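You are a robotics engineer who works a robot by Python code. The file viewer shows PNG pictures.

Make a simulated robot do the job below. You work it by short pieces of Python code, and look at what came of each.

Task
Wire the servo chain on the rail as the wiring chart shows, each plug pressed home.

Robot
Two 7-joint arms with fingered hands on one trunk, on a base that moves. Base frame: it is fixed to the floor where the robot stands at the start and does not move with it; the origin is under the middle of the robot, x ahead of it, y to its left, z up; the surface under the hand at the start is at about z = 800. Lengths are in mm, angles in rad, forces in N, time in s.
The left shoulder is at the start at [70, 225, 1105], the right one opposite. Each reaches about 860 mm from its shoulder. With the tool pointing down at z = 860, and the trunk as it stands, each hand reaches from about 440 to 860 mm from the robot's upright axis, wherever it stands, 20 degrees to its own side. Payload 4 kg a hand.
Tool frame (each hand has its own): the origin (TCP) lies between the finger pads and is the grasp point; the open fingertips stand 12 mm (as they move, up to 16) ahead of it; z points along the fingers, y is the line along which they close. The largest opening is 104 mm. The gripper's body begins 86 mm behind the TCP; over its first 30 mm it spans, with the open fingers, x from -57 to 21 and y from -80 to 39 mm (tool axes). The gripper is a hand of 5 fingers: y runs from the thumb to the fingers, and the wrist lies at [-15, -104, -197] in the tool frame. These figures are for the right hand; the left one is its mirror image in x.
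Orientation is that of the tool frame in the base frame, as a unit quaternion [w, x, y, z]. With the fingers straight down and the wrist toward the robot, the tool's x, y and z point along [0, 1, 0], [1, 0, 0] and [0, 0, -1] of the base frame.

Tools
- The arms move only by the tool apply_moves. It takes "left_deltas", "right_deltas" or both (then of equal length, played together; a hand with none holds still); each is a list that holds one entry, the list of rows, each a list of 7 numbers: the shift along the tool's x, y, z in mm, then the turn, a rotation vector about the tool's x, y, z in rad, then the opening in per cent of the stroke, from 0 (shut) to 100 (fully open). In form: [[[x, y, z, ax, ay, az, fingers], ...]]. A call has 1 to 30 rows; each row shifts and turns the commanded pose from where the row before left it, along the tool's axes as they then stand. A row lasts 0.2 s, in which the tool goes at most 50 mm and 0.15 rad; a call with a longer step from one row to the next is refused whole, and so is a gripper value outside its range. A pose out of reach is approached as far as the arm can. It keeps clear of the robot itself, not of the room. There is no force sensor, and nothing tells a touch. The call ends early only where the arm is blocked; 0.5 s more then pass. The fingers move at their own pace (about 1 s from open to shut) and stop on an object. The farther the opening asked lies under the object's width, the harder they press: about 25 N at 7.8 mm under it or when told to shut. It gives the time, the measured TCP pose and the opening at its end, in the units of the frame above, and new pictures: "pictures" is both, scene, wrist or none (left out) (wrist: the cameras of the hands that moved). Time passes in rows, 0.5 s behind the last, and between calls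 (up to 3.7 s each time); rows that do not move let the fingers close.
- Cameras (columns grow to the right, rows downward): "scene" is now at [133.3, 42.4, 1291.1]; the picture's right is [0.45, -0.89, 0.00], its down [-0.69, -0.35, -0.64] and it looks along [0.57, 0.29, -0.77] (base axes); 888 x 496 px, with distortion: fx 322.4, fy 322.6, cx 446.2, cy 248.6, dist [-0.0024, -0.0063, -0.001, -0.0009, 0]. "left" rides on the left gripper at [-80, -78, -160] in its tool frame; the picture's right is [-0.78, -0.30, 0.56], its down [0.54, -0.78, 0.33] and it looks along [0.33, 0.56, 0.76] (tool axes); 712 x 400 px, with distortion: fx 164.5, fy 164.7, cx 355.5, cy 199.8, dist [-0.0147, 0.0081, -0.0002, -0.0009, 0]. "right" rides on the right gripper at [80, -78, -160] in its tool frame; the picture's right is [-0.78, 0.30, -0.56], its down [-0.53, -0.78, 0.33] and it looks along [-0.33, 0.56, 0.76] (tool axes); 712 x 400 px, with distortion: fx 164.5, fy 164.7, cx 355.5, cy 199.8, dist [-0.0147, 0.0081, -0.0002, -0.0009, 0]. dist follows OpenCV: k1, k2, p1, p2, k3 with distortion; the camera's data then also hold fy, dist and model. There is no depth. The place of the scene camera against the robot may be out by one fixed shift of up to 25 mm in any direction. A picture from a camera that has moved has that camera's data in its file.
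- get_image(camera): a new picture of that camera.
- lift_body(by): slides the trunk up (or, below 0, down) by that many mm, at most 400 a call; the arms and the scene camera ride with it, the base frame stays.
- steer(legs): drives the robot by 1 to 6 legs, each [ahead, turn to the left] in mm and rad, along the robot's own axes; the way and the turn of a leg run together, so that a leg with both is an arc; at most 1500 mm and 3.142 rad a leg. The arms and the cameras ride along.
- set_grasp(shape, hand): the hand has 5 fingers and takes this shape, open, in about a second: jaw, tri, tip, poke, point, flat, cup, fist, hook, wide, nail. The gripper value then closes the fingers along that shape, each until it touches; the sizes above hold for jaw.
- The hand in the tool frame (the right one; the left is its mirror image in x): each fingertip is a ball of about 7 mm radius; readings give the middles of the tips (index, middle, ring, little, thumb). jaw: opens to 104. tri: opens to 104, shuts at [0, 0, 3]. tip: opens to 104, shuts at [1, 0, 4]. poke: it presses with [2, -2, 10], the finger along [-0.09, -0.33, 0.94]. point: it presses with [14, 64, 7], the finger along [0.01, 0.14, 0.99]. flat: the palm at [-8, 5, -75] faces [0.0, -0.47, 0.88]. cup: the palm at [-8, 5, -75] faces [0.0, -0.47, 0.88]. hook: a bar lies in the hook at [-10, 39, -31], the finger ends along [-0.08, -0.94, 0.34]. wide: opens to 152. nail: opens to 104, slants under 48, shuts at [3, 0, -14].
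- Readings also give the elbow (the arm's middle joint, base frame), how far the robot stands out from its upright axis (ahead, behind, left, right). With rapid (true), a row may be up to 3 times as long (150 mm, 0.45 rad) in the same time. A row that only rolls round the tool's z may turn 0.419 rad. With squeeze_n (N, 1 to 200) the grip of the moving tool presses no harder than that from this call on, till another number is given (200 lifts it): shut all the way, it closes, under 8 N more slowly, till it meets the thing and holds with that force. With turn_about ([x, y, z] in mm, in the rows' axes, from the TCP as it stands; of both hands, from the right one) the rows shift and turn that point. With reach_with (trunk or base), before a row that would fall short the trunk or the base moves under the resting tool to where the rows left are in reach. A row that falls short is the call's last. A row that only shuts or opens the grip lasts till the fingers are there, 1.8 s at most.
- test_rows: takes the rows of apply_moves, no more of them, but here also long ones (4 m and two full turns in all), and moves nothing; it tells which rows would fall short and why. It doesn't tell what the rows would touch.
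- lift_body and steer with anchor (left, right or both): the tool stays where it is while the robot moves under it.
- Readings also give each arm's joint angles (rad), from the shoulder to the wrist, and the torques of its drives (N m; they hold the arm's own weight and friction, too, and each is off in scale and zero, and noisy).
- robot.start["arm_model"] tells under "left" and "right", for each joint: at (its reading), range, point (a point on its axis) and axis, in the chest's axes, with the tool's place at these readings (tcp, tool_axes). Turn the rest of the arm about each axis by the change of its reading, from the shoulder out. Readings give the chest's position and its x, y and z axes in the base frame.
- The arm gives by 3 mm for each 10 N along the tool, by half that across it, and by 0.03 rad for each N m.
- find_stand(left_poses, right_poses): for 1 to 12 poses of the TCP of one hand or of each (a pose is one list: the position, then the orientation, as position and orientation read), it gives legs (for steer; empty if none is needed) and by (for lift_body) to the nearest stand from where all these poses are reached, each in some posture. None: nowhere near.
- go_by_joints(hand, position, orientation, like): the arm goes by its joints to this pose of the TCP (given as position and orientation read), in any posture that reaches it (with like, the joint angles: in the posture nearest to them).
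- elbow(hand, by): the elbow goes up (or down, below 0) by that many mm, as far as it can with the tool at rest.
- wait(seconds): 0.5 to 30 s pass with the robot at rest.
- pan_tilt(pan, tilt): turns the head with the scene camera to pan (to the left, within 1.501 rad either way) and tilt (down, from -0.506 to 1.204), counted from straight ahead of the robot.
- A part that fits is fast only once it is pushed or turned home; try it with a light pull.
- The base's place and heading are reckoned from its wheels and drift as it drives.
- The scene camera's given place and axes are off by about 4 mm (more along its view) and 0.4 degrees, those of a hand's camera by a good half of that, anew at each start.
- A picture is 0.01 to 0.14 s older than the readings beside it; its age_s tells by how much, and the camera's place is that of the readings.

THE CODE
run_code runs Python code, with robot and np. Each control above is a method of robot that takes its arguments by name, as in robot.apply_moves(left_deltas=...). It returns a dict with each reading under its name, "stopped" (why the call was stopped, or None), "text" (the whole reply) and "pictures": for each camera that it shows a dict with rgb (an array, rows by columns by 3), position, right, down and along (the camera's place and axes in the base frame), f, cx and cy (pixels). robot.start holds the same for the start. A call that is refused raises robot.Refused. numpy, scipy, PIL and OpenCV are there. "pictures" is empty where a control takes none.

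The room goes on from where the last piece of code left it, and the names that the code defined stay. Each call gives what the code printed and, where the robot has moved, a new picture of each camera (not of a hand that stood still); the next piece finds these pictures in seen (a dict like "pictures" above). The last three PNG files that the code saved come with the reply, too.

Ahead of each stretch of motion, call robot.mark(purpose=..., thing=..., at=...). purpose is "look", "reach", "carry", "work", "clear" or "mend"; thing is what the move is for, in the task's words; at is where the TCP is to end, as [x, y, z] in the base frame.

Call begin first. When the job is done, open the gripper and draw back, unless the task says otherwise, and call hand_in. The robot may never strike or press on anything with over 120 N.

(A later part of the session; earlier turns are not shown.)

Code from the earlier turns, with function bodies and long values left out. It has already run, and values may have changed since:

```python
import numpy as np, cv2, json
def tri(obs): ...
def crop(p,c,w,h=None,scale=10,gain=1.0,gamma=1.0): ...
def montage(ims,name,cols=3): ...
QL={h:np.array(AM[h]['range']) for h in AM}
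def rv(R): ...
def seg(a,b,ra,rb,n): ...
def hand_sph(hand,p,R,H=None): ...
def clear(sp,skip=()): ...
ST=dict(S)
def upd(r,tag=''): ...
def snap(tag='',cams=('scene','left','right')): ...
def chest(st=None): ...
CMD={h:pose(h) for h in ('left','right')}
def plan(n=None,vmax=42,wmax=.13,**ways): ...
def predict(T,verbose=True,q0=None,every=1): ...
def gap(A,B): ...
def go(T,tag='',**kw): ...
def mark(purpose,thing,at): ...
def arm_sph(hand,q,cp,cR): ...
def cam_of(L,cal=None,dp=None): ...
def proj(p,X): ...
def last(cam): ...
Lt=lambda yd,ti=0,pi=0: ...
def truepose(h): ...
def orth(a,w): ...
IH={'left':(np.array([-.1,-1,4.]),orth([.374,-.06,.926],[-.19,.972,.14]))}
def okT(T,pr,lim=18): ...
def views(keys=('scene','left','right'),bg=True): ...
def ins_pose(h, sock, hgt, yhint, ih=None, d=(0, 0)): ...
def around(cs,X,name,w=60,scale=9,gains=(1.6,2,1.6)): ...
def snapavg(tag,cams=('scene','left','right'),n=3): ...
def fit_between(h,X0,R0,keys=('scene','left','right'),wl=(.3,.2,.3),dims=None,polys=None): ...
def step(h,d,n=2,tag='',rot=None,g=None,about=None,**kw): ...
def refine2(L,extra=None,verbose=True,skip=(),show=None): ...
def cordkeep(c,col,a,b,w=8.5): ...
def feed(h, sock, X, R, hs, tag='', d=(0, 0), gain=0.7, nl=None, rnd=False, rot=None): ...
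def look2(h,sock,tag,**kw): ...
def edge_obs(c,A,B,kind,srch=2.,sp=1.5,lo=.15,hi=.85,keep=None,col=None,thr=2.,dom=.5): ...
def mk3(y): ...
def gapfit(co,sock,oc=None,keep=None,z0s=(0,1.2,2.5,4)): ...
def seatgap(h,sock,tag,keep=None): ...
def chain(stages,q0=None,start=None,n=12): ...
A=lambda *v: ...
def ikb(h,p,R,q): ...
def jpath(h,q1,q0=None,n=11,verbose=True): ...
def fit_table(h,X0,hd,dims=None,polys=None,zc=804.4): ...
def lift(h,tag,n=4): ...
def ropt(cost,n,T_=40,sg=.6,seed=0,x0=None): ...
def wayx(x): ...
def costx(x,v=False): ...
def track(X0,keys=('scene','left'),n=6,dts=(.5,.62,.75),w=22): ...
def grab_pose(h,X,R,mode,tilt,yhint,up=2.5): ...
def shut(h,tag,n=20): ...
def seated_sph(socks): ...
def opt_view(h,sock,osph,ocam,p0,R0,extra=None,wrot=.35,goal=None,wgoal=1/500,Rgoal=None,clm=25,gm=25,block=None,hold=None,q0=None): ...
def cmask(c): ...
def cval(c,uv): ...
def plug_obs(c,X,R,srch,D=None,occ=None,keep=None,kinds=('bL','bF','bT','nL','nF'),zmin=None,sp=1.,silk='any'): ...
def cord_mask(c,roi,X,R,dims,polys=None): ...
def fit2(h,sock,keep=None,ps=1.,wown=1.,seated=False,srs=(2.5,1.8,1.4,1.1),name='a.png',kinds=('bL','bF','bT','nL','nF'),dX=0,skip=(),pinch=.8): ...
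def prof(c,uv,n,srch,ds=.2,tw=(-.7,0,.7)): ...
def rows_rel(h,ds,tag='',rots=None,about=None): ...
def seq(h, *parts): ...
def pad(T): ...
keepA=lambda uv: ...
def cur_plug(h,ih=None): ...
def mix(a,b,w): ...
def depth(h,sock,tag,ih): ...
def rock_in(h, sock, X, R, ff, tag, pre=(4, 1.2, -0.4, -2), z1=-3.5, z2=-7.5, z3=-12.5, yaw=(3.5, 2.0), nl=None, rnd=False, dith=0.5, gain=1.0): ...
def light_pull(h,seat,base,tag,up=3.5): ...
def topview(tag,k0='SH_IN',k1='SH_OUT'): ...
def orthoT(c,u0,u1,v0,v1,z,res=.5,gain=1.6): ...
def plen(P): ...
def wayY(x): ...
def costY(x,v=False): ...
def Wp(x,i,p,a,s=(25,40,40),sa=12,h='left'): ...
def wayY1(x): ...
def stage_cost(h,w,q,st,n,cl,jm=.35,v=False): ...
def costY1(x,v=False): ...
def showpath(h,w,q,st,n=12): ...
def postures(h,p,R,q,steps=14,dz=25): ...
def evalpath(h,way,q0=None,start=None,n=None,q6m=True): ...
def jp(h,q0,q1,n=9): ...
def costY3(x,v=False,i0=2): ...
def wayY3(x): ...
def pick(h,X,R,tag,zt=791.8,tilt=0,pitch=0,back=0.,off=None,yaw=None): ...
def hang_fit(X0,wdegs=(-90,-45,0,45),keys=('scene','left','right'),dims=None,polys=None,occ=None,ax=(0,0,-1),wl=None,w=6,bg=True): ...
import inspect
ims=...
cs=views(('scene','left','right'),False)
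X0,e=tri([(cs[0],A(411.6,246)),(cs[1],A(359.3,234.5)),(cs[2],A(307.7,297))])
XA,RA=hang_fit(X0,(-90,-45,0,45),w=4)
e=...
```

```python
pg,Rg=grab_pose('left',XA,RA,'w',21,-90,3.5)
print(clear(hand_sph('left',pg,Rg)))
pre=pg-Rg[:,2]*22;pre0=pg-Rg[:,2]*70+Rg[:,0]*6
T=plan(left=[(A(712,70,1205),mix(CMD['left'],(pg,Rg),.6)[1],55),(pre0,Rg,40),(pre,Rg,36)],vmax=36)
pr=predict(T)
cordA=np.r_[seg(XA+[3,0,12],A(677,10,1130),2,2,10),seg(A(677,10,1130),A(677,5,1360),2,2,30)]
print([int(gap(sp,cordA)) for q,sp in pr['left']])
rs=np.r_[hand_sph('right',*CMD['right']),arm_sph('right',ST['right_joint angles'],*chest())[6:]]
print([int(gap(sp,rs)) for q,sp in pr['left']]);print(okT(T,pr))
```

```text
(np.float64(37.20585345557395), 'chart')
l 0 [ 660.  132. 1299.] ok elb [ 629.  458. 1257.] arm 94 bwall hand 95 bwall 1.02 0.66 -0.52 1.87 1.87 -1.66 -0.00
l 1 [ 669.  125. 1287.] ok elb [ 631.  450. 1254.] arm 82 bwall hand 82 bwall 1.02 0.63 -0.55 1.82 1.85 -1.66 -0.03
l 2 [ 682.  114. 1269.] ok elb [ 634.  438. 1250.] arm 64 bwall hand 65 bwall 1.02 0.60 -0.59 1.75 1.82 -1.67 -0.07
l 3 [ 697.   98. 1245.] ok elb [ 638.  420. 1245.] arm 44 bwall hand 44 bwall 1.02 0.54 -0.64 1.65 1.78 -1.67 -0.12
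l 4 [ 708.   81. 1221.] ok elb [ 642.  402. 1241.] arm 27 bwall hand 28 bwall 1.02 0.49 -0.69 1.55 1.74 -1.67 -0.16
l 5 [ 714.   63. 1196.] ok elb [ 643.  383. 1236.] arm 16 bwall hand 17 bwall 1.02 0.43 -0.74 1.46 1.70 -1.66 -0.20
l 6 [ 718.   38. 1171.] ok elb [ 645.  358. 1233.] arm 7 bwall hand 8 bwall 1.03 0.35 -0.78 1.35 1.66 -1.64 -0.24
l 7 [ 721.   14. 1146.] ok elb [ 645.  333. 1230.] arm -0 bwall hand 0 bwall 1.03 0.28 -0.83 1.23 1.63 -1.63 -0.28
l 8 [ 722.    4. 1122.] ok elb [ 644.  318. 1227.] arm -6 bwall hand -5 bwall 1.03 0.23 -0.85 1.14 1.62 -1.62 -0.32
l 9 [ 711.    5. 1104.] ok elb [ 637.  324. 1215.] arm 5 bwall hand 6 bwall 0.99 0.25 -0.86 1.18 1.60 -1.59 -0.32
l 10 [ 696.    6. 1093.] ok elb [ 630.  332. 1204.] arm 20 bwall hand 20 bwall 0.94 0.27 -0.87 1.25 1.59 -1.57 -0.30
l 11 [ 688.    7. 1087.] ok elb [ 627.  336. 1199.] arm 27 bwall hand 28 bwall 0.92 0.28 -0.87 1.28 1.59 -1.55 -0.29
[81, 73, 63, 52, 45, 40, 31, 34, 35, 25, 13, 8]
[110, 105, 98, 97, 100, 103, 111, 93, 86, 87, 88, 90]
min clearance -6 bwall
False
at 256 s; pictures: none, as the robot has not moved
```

```python
dR=A(-55,0,0);XA2=XA+dR
pg,Rg=grab_pose('left',XA2,RA,'w',21,-90,3.5)
pre=pg-Rg[:,2]*24+Rg[:,0]*3;pre0=pg-Rg[:,2]*62+Rg[:,0]*8
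T=pad({'left':seq('left',([(A(668,75,1205),mix(CMD['left'],(pg,Rg),.6)[1],55),(pre0,Rg,42),(pre,Rg,38)],15)),'right':seq('right',([(CMD['right'][0]+dR,CMD['right'][1],0)],9))})
pr=predict(T)
cordA=np.r_[seg(XA+[3,0,12],A(677,10,1130),2,2,10),seg(A(677,10,1130),A(677,5,1360),2,2,30)]
print([int(gap(sp,cordA+np.r_[T['right'][i][0]-CMD['right'][0],0])) for i,(q,sp) in enumerate(pr['left'])]);print(okT(T,pr))
print([round(T['right'][i][0][0]) for i in range(15)])
```

```text
rows 15 {'left': (np.float64(25.7), np.float64(0.034)), 'right': (np.float64(9.2), np.float64(0.0))}
l 0 [ 656.  132. 1300.] ok elb [ 628.  460. 1256.] arm 98 bwall hand 99 bwall 1.01 0.66 -0.52 1.89 1.88 -1.65 0.01
l 1 [ 658.  127. 1290.] ok elb [ 628.  455. 1253.] arm 94 bwall hand 94 bwall 1.00 0.65 -0.54 1.87 1.86 -1.65 -0.00
l 2 [ 661.  119. 1275.] ok elb [ 628.  449. 1247.] arm 88 bwall hand 88 bwall 0.99 0.63 -0.57 1.85 1.83 -1.65 -0.01
l 3 [ 664.  108. 1256.] ok elb [ 629.  439. 1241.] arm 80 bwall hand 80 bwall 0.98 0.60 -0.61 1.81 1.80 -1.64 -0.03
l 4 [ 666.   96. 1237.] ok elb [ 630.  429. 1234.] arm 73 bwall hand 73 bwall 0.97 0.56 -0.65 1.77 1.77 -1.64 -0.05
l 5 [ 668.   84. 1218.] ok elb [ 630.  418. 1228.] arm 67 bwall hand 68 bwall 0.96 0.53 -0.68 1.72 1.74 -1.63 -0.06
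l 6 [ 668.   71. 1200.] ok elb [ 630.  407. 1222.] arm 63 bwall hand 63 bwall 0.95 0.49 -0.72 1.68 1.72 -1.62 -0.08
l 7 [ 668.   55. 1181.] ok elb [ 631.  393. 1217.] arm 60 bwall hand 60 bwall 0.94 0.45 -0.76 1.63 1.68 -1.61 -0.09
l 8 [ 667.   37. 1163.] ok elb [ 631.  377. 1212.] arm 57 bwall hand 58 bwall 0.94 0.40 -0.79 1.57 1.65 -1.59 -0.11
l 9 [ 666.   20. 1146.] ok elb [ 630.  361. 1207.] arm 55 bwall hand 56 bwall 0.94 0.35 -0.83 1.51 1.62 -1.58 -0.12
l 10 [ 665.    8. 1128.] ok elb [ 629.  349. 1203.] arm 53 bwall hand 54 bwall 0.93 0.32 -0.85 1.46 1.61 -1.56 -0.14
l 11 [ 663.    5. 1111.] ok elb [ 625.  345. 1197.] arm 53 bwall hand 54 bwall 0.91 0.30 -0.87 1.43 1.59 -1.55 -0.17
l 12 [ 652.    5. 1099.] ok elb [ 619.  350. 1189.] arm 64 bwall hand 64 bwall 0.88 0.31 -0.88 1.46 1.58 -1.53 -0.16
l 13 [ 642.    7. 1091.] ok elb [ 614.  355. 1183.] arm 74 bwall hand 74 bwall 0.85 0.32 -0.89 1.49 1.57 -1.51 -0.15
l 14 [ 637.    8. 1087.] ok elb [ 612.  357. 1180.] arm 79 bwall hand 79 chart 0.84 0.33 -0.89 1.51 1.56 -1.51 -0.15
r 0 [ 678.  -30. 1340.] ok elb [ 468. -282. 1217.] arm 98 rwall hand 169 bwall 0.95 0.37 -0.42 2.26 0.88 -1.76 0.95
r 1 [ 673.  -30. 1340.] ok elb [ 467. -283. 1217.] arm 97 rwall hand 174 bwall 0.95 0.38 -0.41 2.28 0.89 -1.76 0.96
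r 2 [ 666.  -30. 1340.] ok elb [ 466. -284. 1216.] arm 96 rwall hand 180 bwall 0.95 0.38 -0.41 2.30 0.90 -1.78 0.97
r 3 [ 657.  -30. 1340.] ok elb [ 464. -285. 1216.] arm 95 rwall hand 190 bwall 0.94 0.38 -0.40 2.33 0.91 -1.80 0.99
r 4 [ 648.  -30. 1340.] ok elb [ 463. -287. 1215.] arm 93 rwall hand 199 bwall 0.94 0.39 -0.39 2.36 0.92 -1.81 1.00
r 5 [ 639.  -30. 1340.] ok elb [ 462. -288. 1215.] arm 92 rwall hand 208 bwall 0.94 0.39 -0.38 2.39 0.93 -1.83 1.02
r 6 [ 632.  -30. 1340.] ok elb [ 461. -289. 1215.] arm 91 rwall hand 215 bwall 0.93 0.40 -0.37 2.41 0.94 -1.85 1.04
r 7 [ 627.  -30. 1340.] ok elb [ 460. -289. 1215.] arm 91 rwall hand 219 bwall 0.93 0.40 -0.36 2.43 0.95 -1.86 1.05
r 8 [ 625.  -30. 1340.] ok elb [ 460. -290. 1215.] arm 90 rwall hand 222 bwall 0.93 0.40 -0.36 2.43 0.95 -1.86 1.05
r 9 [ 625.  -30. 1340.] ok elb [ 460. -290. 1215.] arm 90 rwall hand 222 bwall 0.93 0.40 -0.36 2.43 0.95 -1.86 1.05
r 10 [ 625.  -30. 1340.] ok elb [ 460. -290. 1215.] arm 90 rwall hand 222 bwall 0.93 0.40 -0.36 2.43 0.95 -1.86 1.05
r 11 [ 625.  -30. 1340.] ok elb [ 460. -290. 1215.] arm 90 rwall hand 222 bwall 0.93 0.40 -0.36 2.43 0.95 -1.86 1.05
r 12 [ 625.  -30. 1340.] ok elb [ 460. -290. 1215.] arm 90 rwall hand 222 bwall 0.93 0.40 -0.36 2.43 0.95 -1.86 1.05
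r 13 [ 625.  -30. 1340.] ok elb [ 460. -290. 1215.] arm 90 rwall hand 222 bwall 0.93 0.40 -0.36 2.43 0.95 -1.86 1.05
r 14 [ 625.  -30. 1340.] ok elb [ 460. -290. 1215.] arm 90 rwall hand 222 bwall 0.93 0.40 -0.36 2.43 0.95 -1.86 1.05
hand-hand [111, 106, 102, 99, 101, 104, 107, 112, 117, 99, 88, 88, 88, 90, 91]
[82, 76, 67, 57, 51, 47, 45, 42, 35, 33, 34, 31, 22, 14, 10]
min clearance 53 bwall
['every row is in reach']
True
[678, 673, 666, 657, 648, 639, 632, 627, 625, 625, 625, 625, 625, 625, 625]
at 256 s; pictures: scene
```

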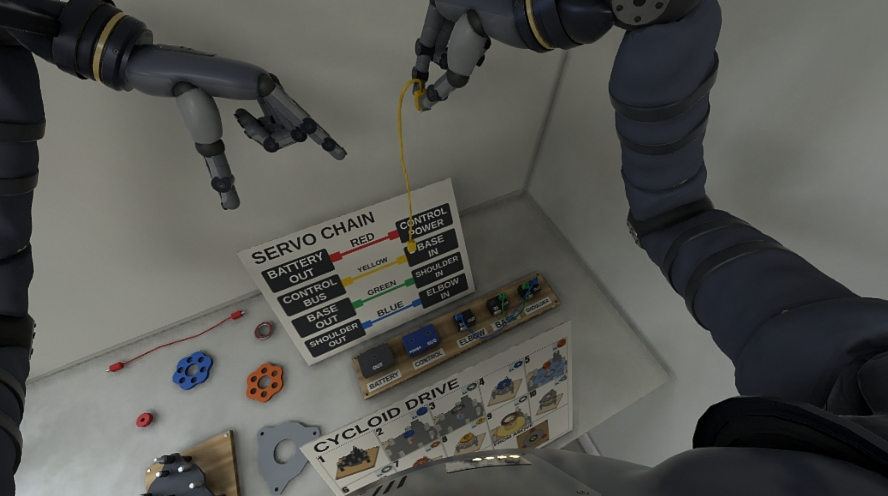

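```python
T=pad({'left':seq('left',([(A(668,75,1205),mix(CMD['left'],(pg,Rg),.6)[1],55),(pre0,Rg,42),(pg,Rg,38)],17)),'right':seq('right',([(CMD['right'][0]+dR,CMD['right'][1],0)],10))})
pr=predict(T,False);print(QL['right'][3])
if okT(T,pr):
    mark('reach','free plug of the yellow lead',pg);go(T,'y_regrab')
    upd(robot.wait(seconds=1.5));snapavg('y_regrab')
    cs=views(bg=False);around(cs,XA2,'b.png')
    XA,RA,ih=fit_between('left',XA2,RA)
```

```text
rows 17 {'left': (np.float64(23.8), np.float64(0.032)), 'right': (np.float64(7.9), np.float64(0.0))}
[0.03 2.51]
min clearance 53 bwall
['every row is in reach']
left err [ 0.28 -1.27  2.48] deg [ 0.16  0.08 -0.13]
right err [-2.43 -2.86  1.8 ] deg [ 0.12 -0.18  0.22]
t 259.9 chest [ 228.9   127.48 1382.8 ] head -14.3
left p [ 620.71    7.89 1072.1 ] open 41.3 elbow [ 600.04  363.06 1165.6 ] q 0.79 0.34 -0.90 1.56 1.53 -1.48 -0.13 arm 96 bwall hand 84 chart
right p [ 622.57  -32.86 1341.8 ] open 3.9 elbow [ 442.49 -325.35 1237.8 ] q 0.98 0.53 -0.44 2.43 1.01 -1.73 1.12 arm 57 rwall hand 224 bwall
plug [617.55, 7.54, 1067.8] axis [0.023, 0.284, -0.959] width [0.027, -0.959, -0.283] sd [0.18, 0.19, 0.48] [1.5, 0.9, 1.0] rms 5.78
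plug in tool [0.2, 0.73, 5.09] pinch mid [ 0.05 -1.2   3.7 ] pinch in plug frame [-0.83, -2.11, -0.75] axis in tool [0.607, -0.175, 0.775] width in tool [0.113, 0.984, 0.134]
at 262 s; pictures: scene, right, left, b.png, a.png
```

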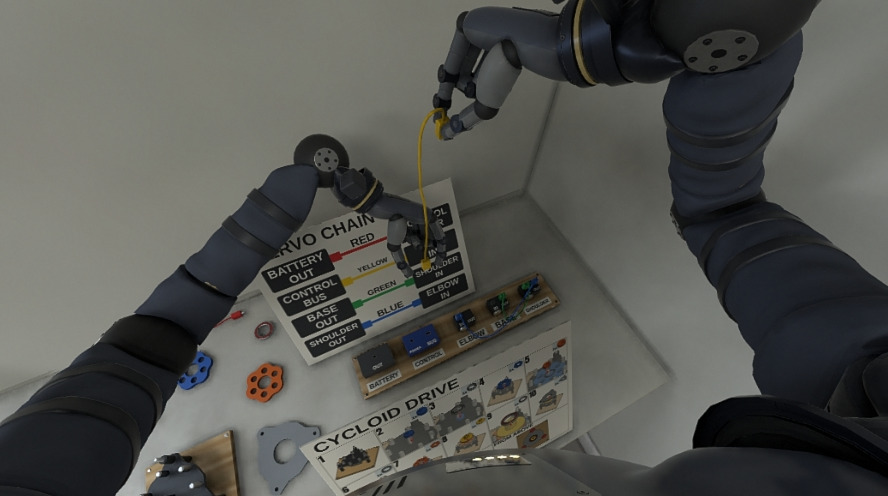

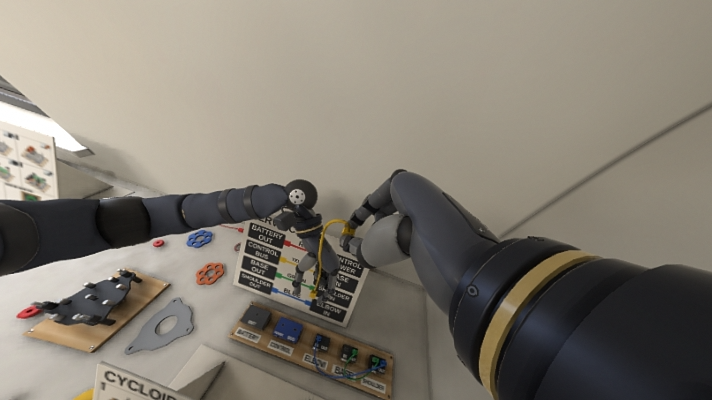

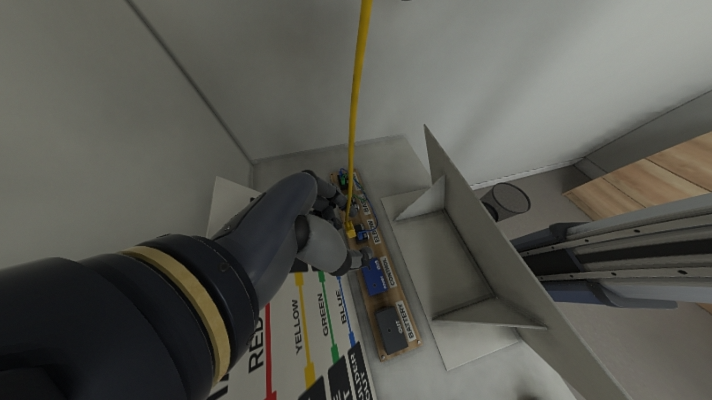

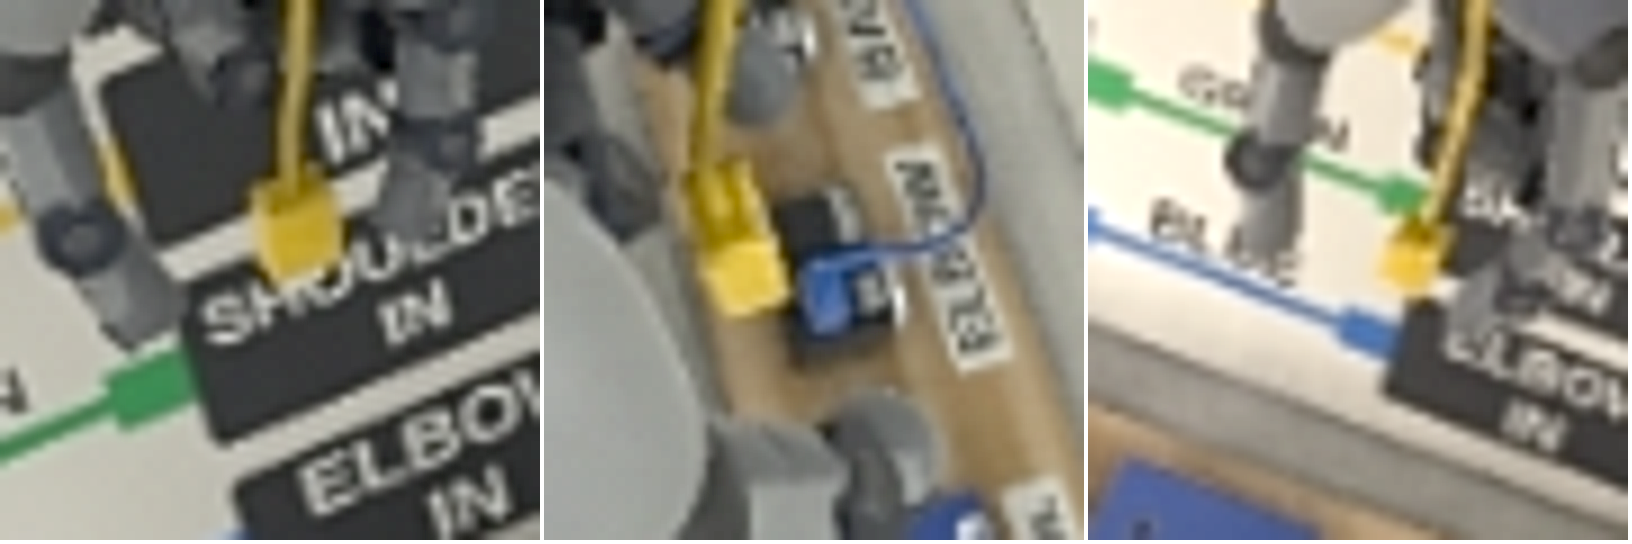

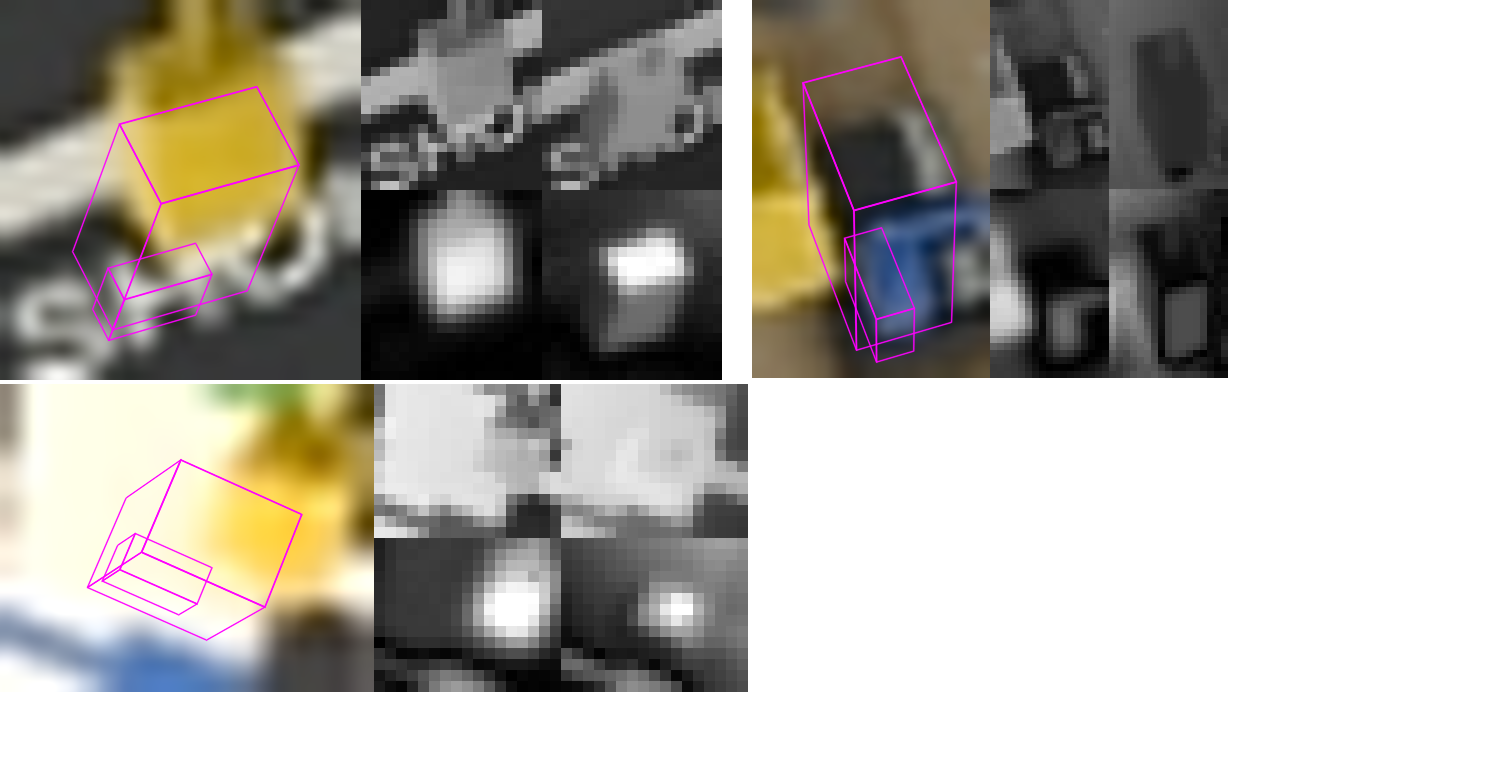

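```python
upd(robot.wait(seconds=4));snap('y_regrab')
o=track(XA2,('scene','left'),3,w=14)
snapavg('y_regrab');cs=views(bg=False);around(cs,o.mean(0),'b.png')
XA,RA,ih=fit_between('left',o.mean(0),orth([-.265,.099,-.959],[.014,-.994,-.107]))
```

```text
267.2 [ 621.4    -2.03 1061.19] [1.63 1.63]
268.1 [ 622.05   -1.64 1063.52] [1.62 1.62]
269.7 [ 622.8    -1.06 1064.79] [0.57 0.57]
mean [ 622.08   -1.58 1063.17] ptp [1.4  0.98 3.6 ]
plug [621.77, -0.15, 1063.82] axis [-0.209, 0.093, -0.973] width [-0.149, -0.987, -0.062] sd [0.07, 0.08, 0.19] [0.8, 0.5, 0.5] rms 3.96
plug in tool [5.34, 8.9, 5.16] pinch mid [ 0.05 -1.2   3.7 ] pinch in plug frame [-3.64, -9.19, 5.87] axis in tool [0.413, 0.012, 0.91] width in tool [-0.16, 0.985, 0.06]
at 270 s; pictures: scene, b.png, a.png
```

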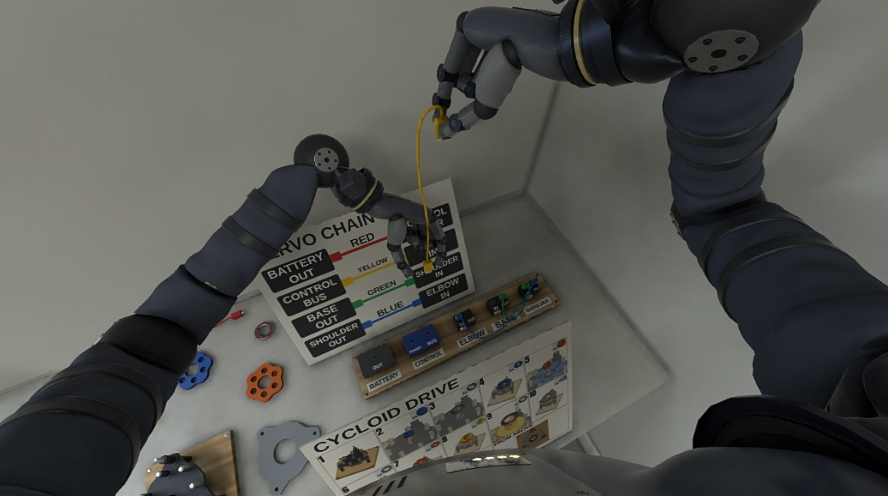

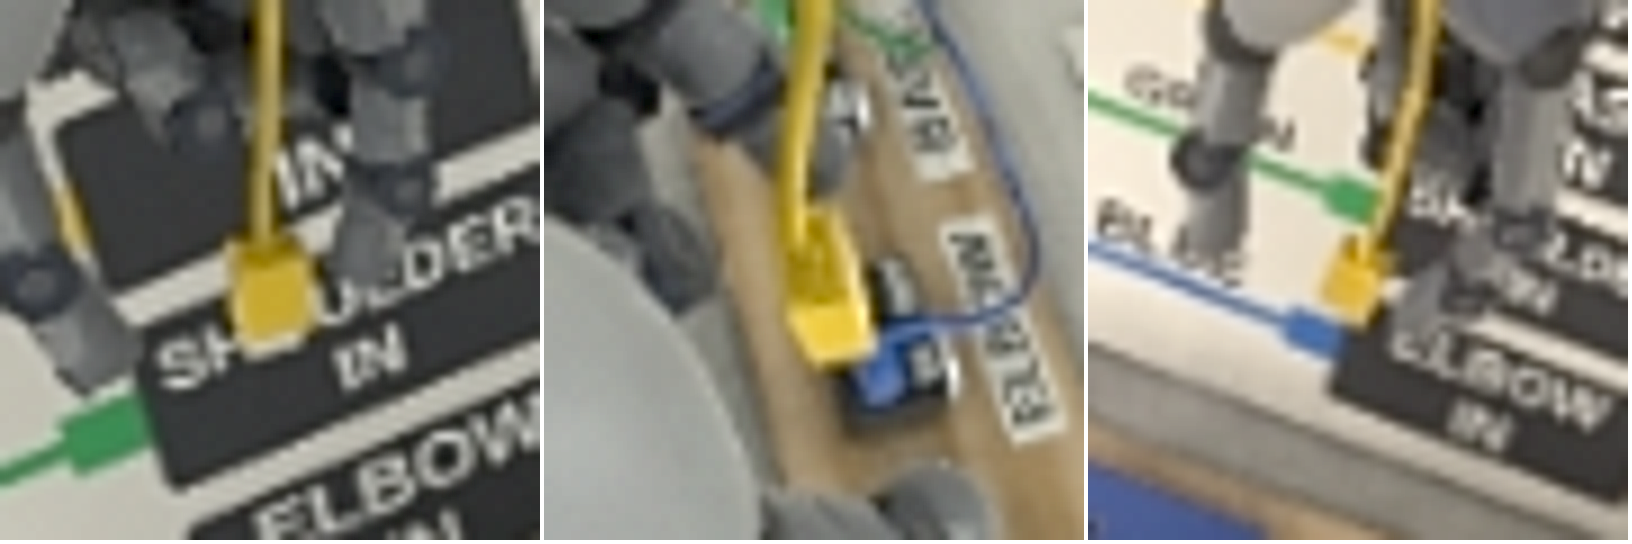

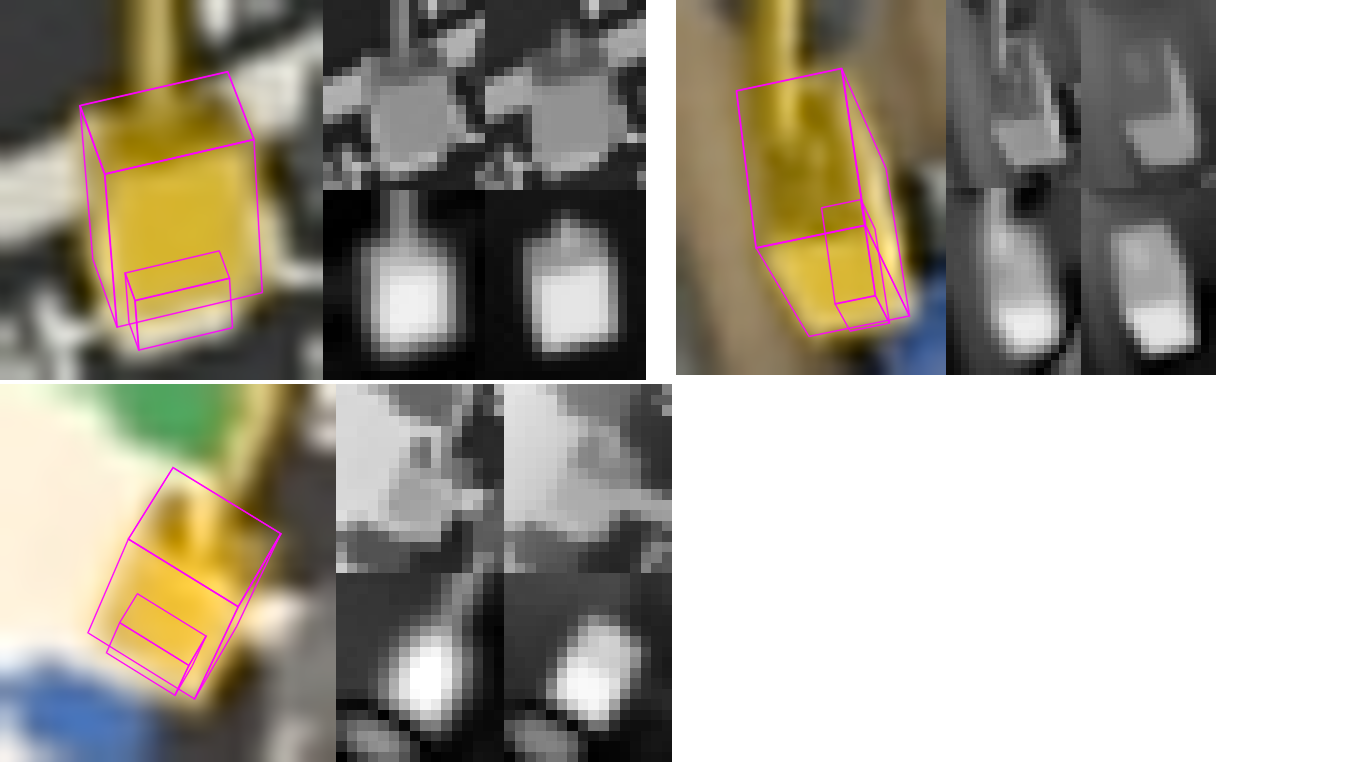

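```python
Xs=[]
for i in range(2):
    upd(robot.wait(seconds=.6));snapavg('y_regrab',n=2)
    XA,RA,ih=fit_between('left',XA,RA);Xs.append((XA,RA))
print(Xs[0][0]-Xs[1][0])
cs=views(bg=False);pr_=truepose('right');around(cs,pr_[0],'b.png',w=70,scale=8)
```

```text
plug [621.77, -0.17, 1063.79] axis [-0.207, 0.092, -0.974] width [-0.158, -0.986, -0.06] sd [0.07, 0.08, 0.2] [0.7, 0.5, 0.5] rms 3.99
plug in tool [5.34, 8.91, 5.16] pinch mid [ 0.05 -1.2   3.7 ] pinch in plug frame [-3.66, -9.14, 5.95] axis in tool [0.415, 0.013, 0.91] width in tool [-0.169, 0.984, 0.063]
plug [621.84, -0.27, 1062.81] axis [-0.208, 0.088, -0.974] width [-0.097, -0.993, -0.069] sd [0.08, 0.08, 0.2] [0.8, 0.5, 0.5] rms 3.95
plug in tool [6.01, 9.13, 5.93] pinch mid [ 0.05 -1.2   3.7 ] pinch in plug frame [-4.67, -9.65, 5.68] axis in tool [0.414, 0.017, 0.91] width in tool [-0.115, 0.993, 0.034]
[-0.07  0.1   0.98]
at 271 s; pictures: scene, a.png, b.png
```

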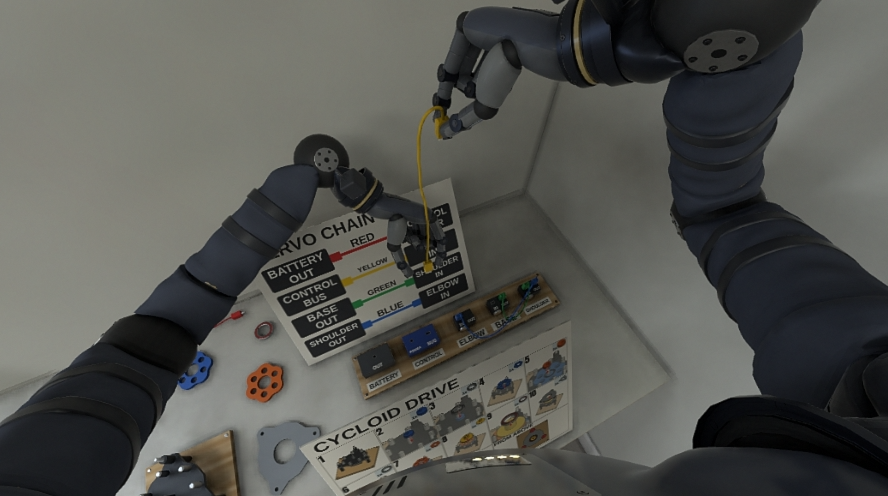

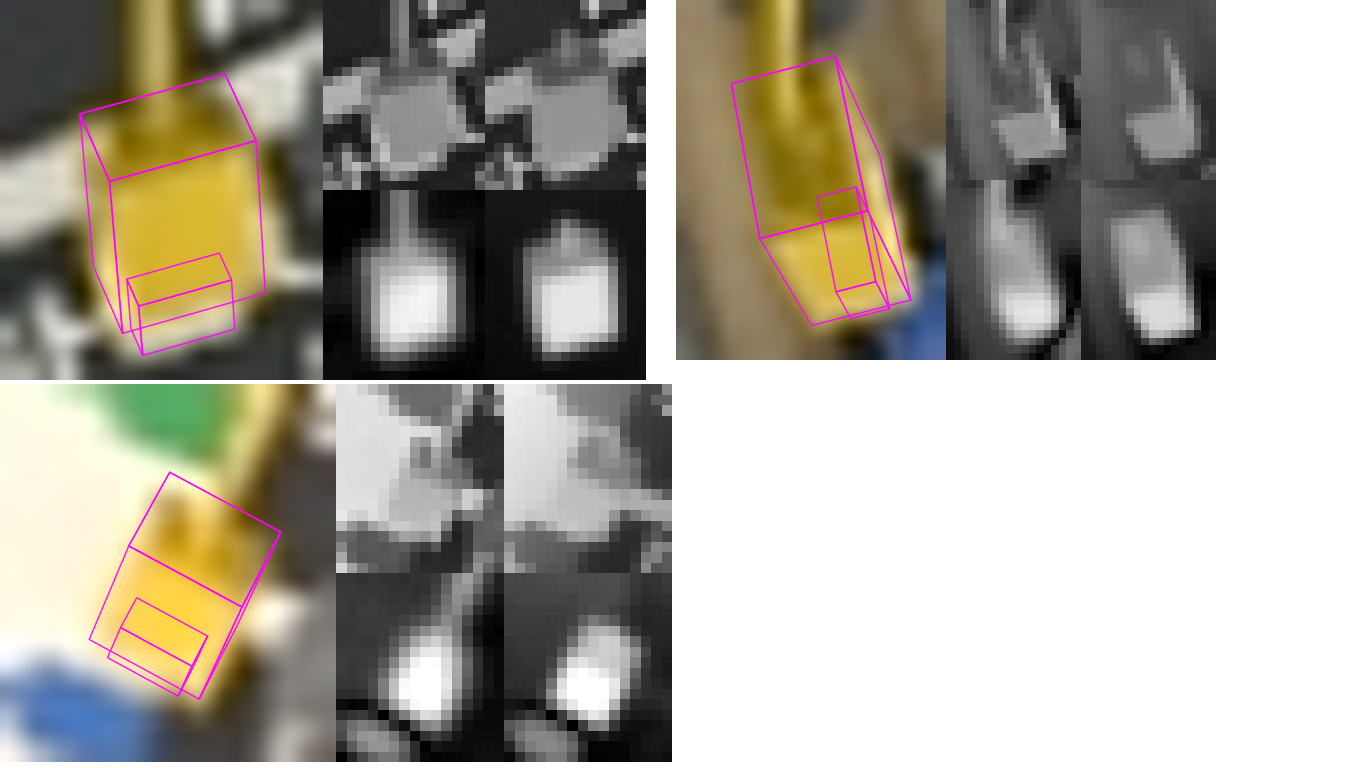

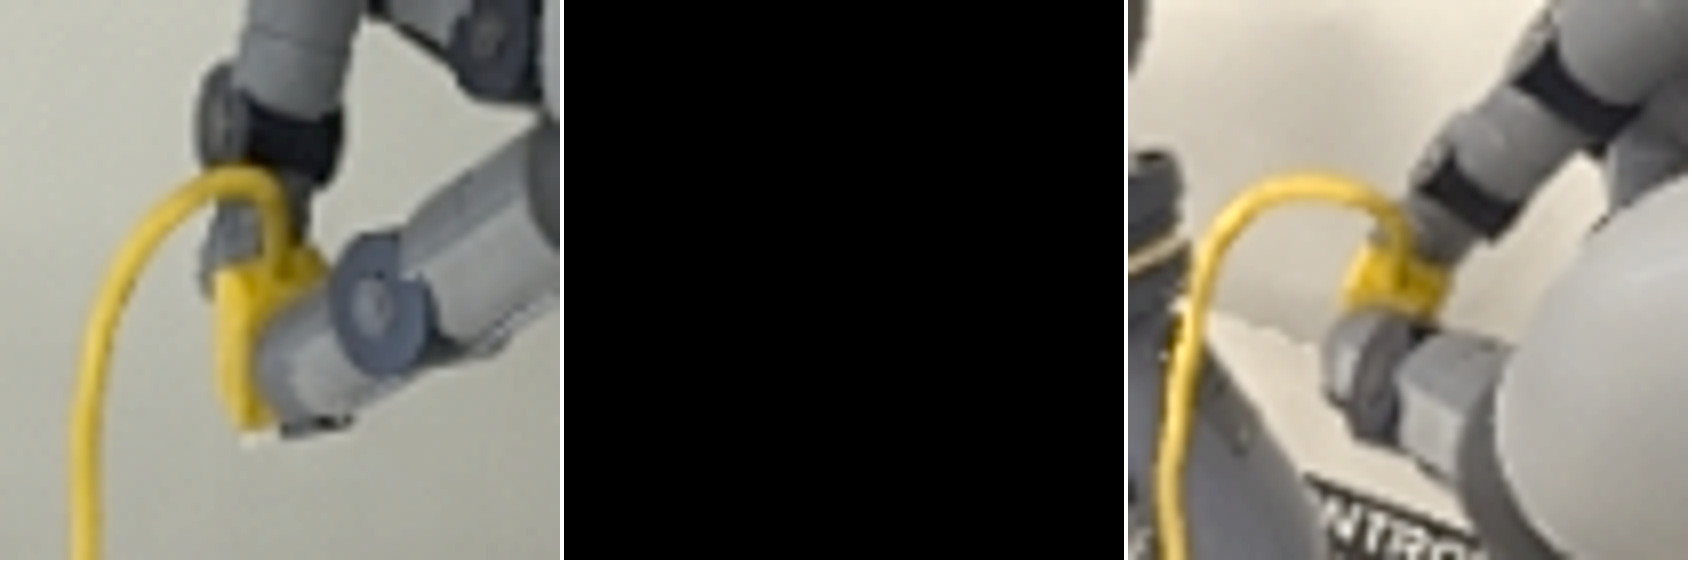

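```python
XA=(Xs[0][0]+Xs[1][0])/2;RA=mix(Xs[0],Xs[1],.5)[1]
pg,Rg=grab_pose('left',XA,RA,'w',22,-90,3.3);pt,Rt=truepose('left')
print(pg-pt,np.degrees(rv(Rg@Rt.T)))
mark('reach','free plug of the yellow lead',pg)
step('left',pg-pt,3,'y_regrab',rot=rv(Rg@Rt.T),g=27)
snapavg('y_regrab',n=2);XA,RA,ih=fit_between('left',XA,RA)
cs=views(bg=False);around(cs,XA,'b.png')
```

```text
[ 4.42 -9.41 -3.68] [-2.77 -1.69 -8.41]
step left [ 4.42 -9.41 -3.68] read err [ 0.92 -1.91  2.06] open 32.1 tq [14.96, -0.71, 4.62, 3.59, 0.83, 0.5, 0.1]
plug [621.12, -0.34, 1064.46] axis [-0.203, 0.081, -0.976] width [-0.131, -0.99, -0.055] sd [0.08, 0.08, 0.24] [0.9, 0.5, 0.6] rms 3.86
plug in tool [-1.1, -0.77, 5.15] pinch mid [-0.55  0.6   2.5 ] pinch in plug frame [-2.22, 1.39, -1.53] axis in tool [0.381, 0.012, 0.925] width in tool [-0.011, 1.0, -0.008]
at 272 s; pictures: scene, left, a.png, b.png
```

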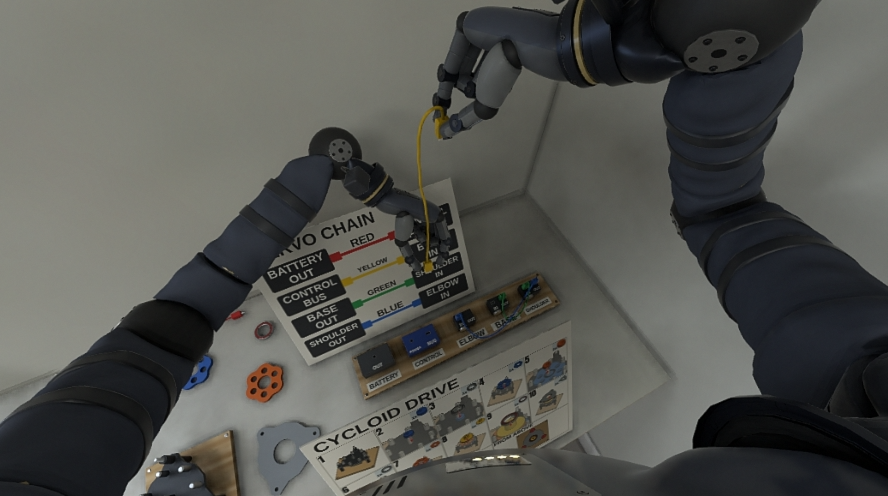

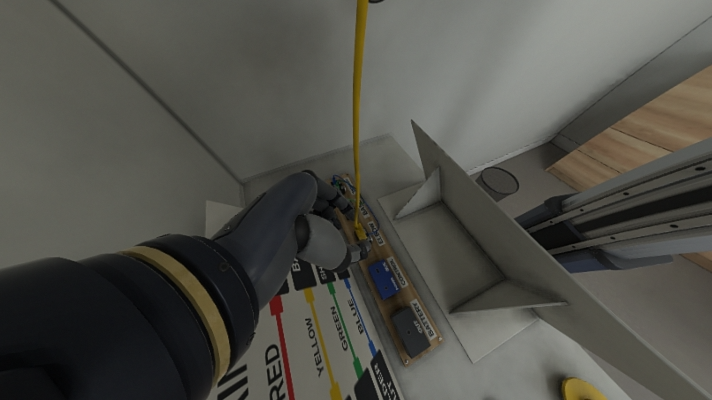

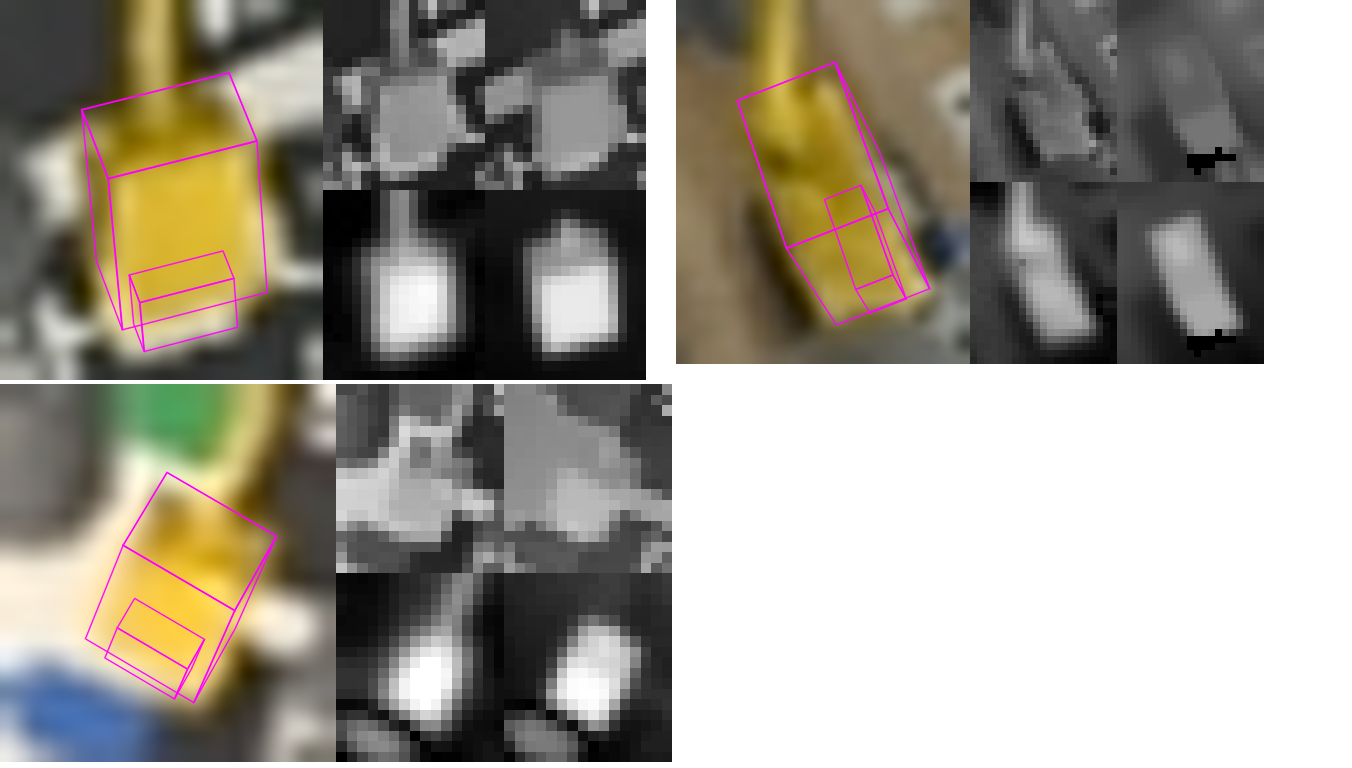

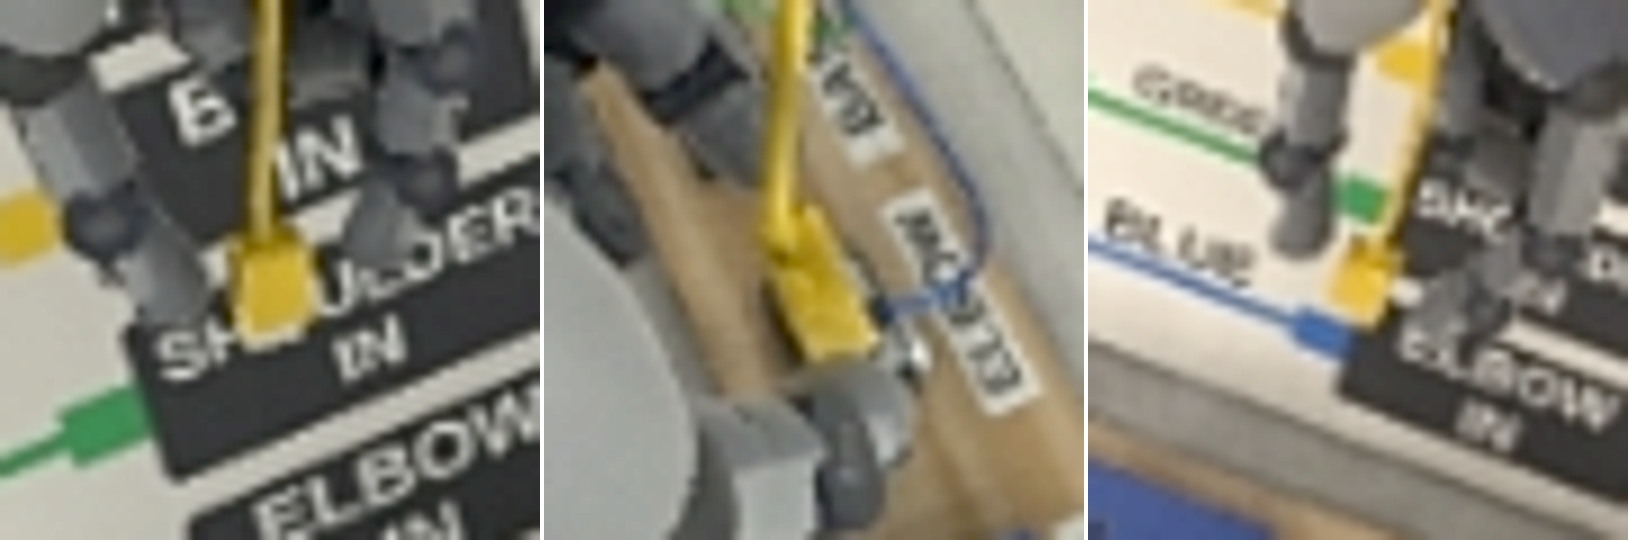

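```python
IH['left']=ih
shut('left','y_grabA')
snapavg('y_grabA');XA,RA,ih=fit_between('left',XA,RA);IH['left']=ih
cs=views(bg=False);around(cs,XA,'b.png')
```

```text
shut 8.8 [[-2.1, 11.1, 5.0], [8.9, -2.8, -52.5], [25.3, -7.3, -59.9], [35.6, -7.3, -66.0], [2.1, -10.8, 2.4]]
plug [622.61, -1.52, 1060.08] axis [-0.306, 0.058, -0.95] width [-0.299, -0.953, 0.038] sd [0.09, 0.11, 0.24] [1.5, 0.6, 0.6] rms 4.01
plug in tool [2.65, 0.83, 7.72] pinch mid [0.   0.15 3.7 ] pinch in plug frame [-4.63, -0.17, 1.47] axis in tool [0.282, 0.046, 0.958] width in tool [-0.206, 0.978, 0.014]
at 273 s; pictures: scene, left, a.png, b.png
```

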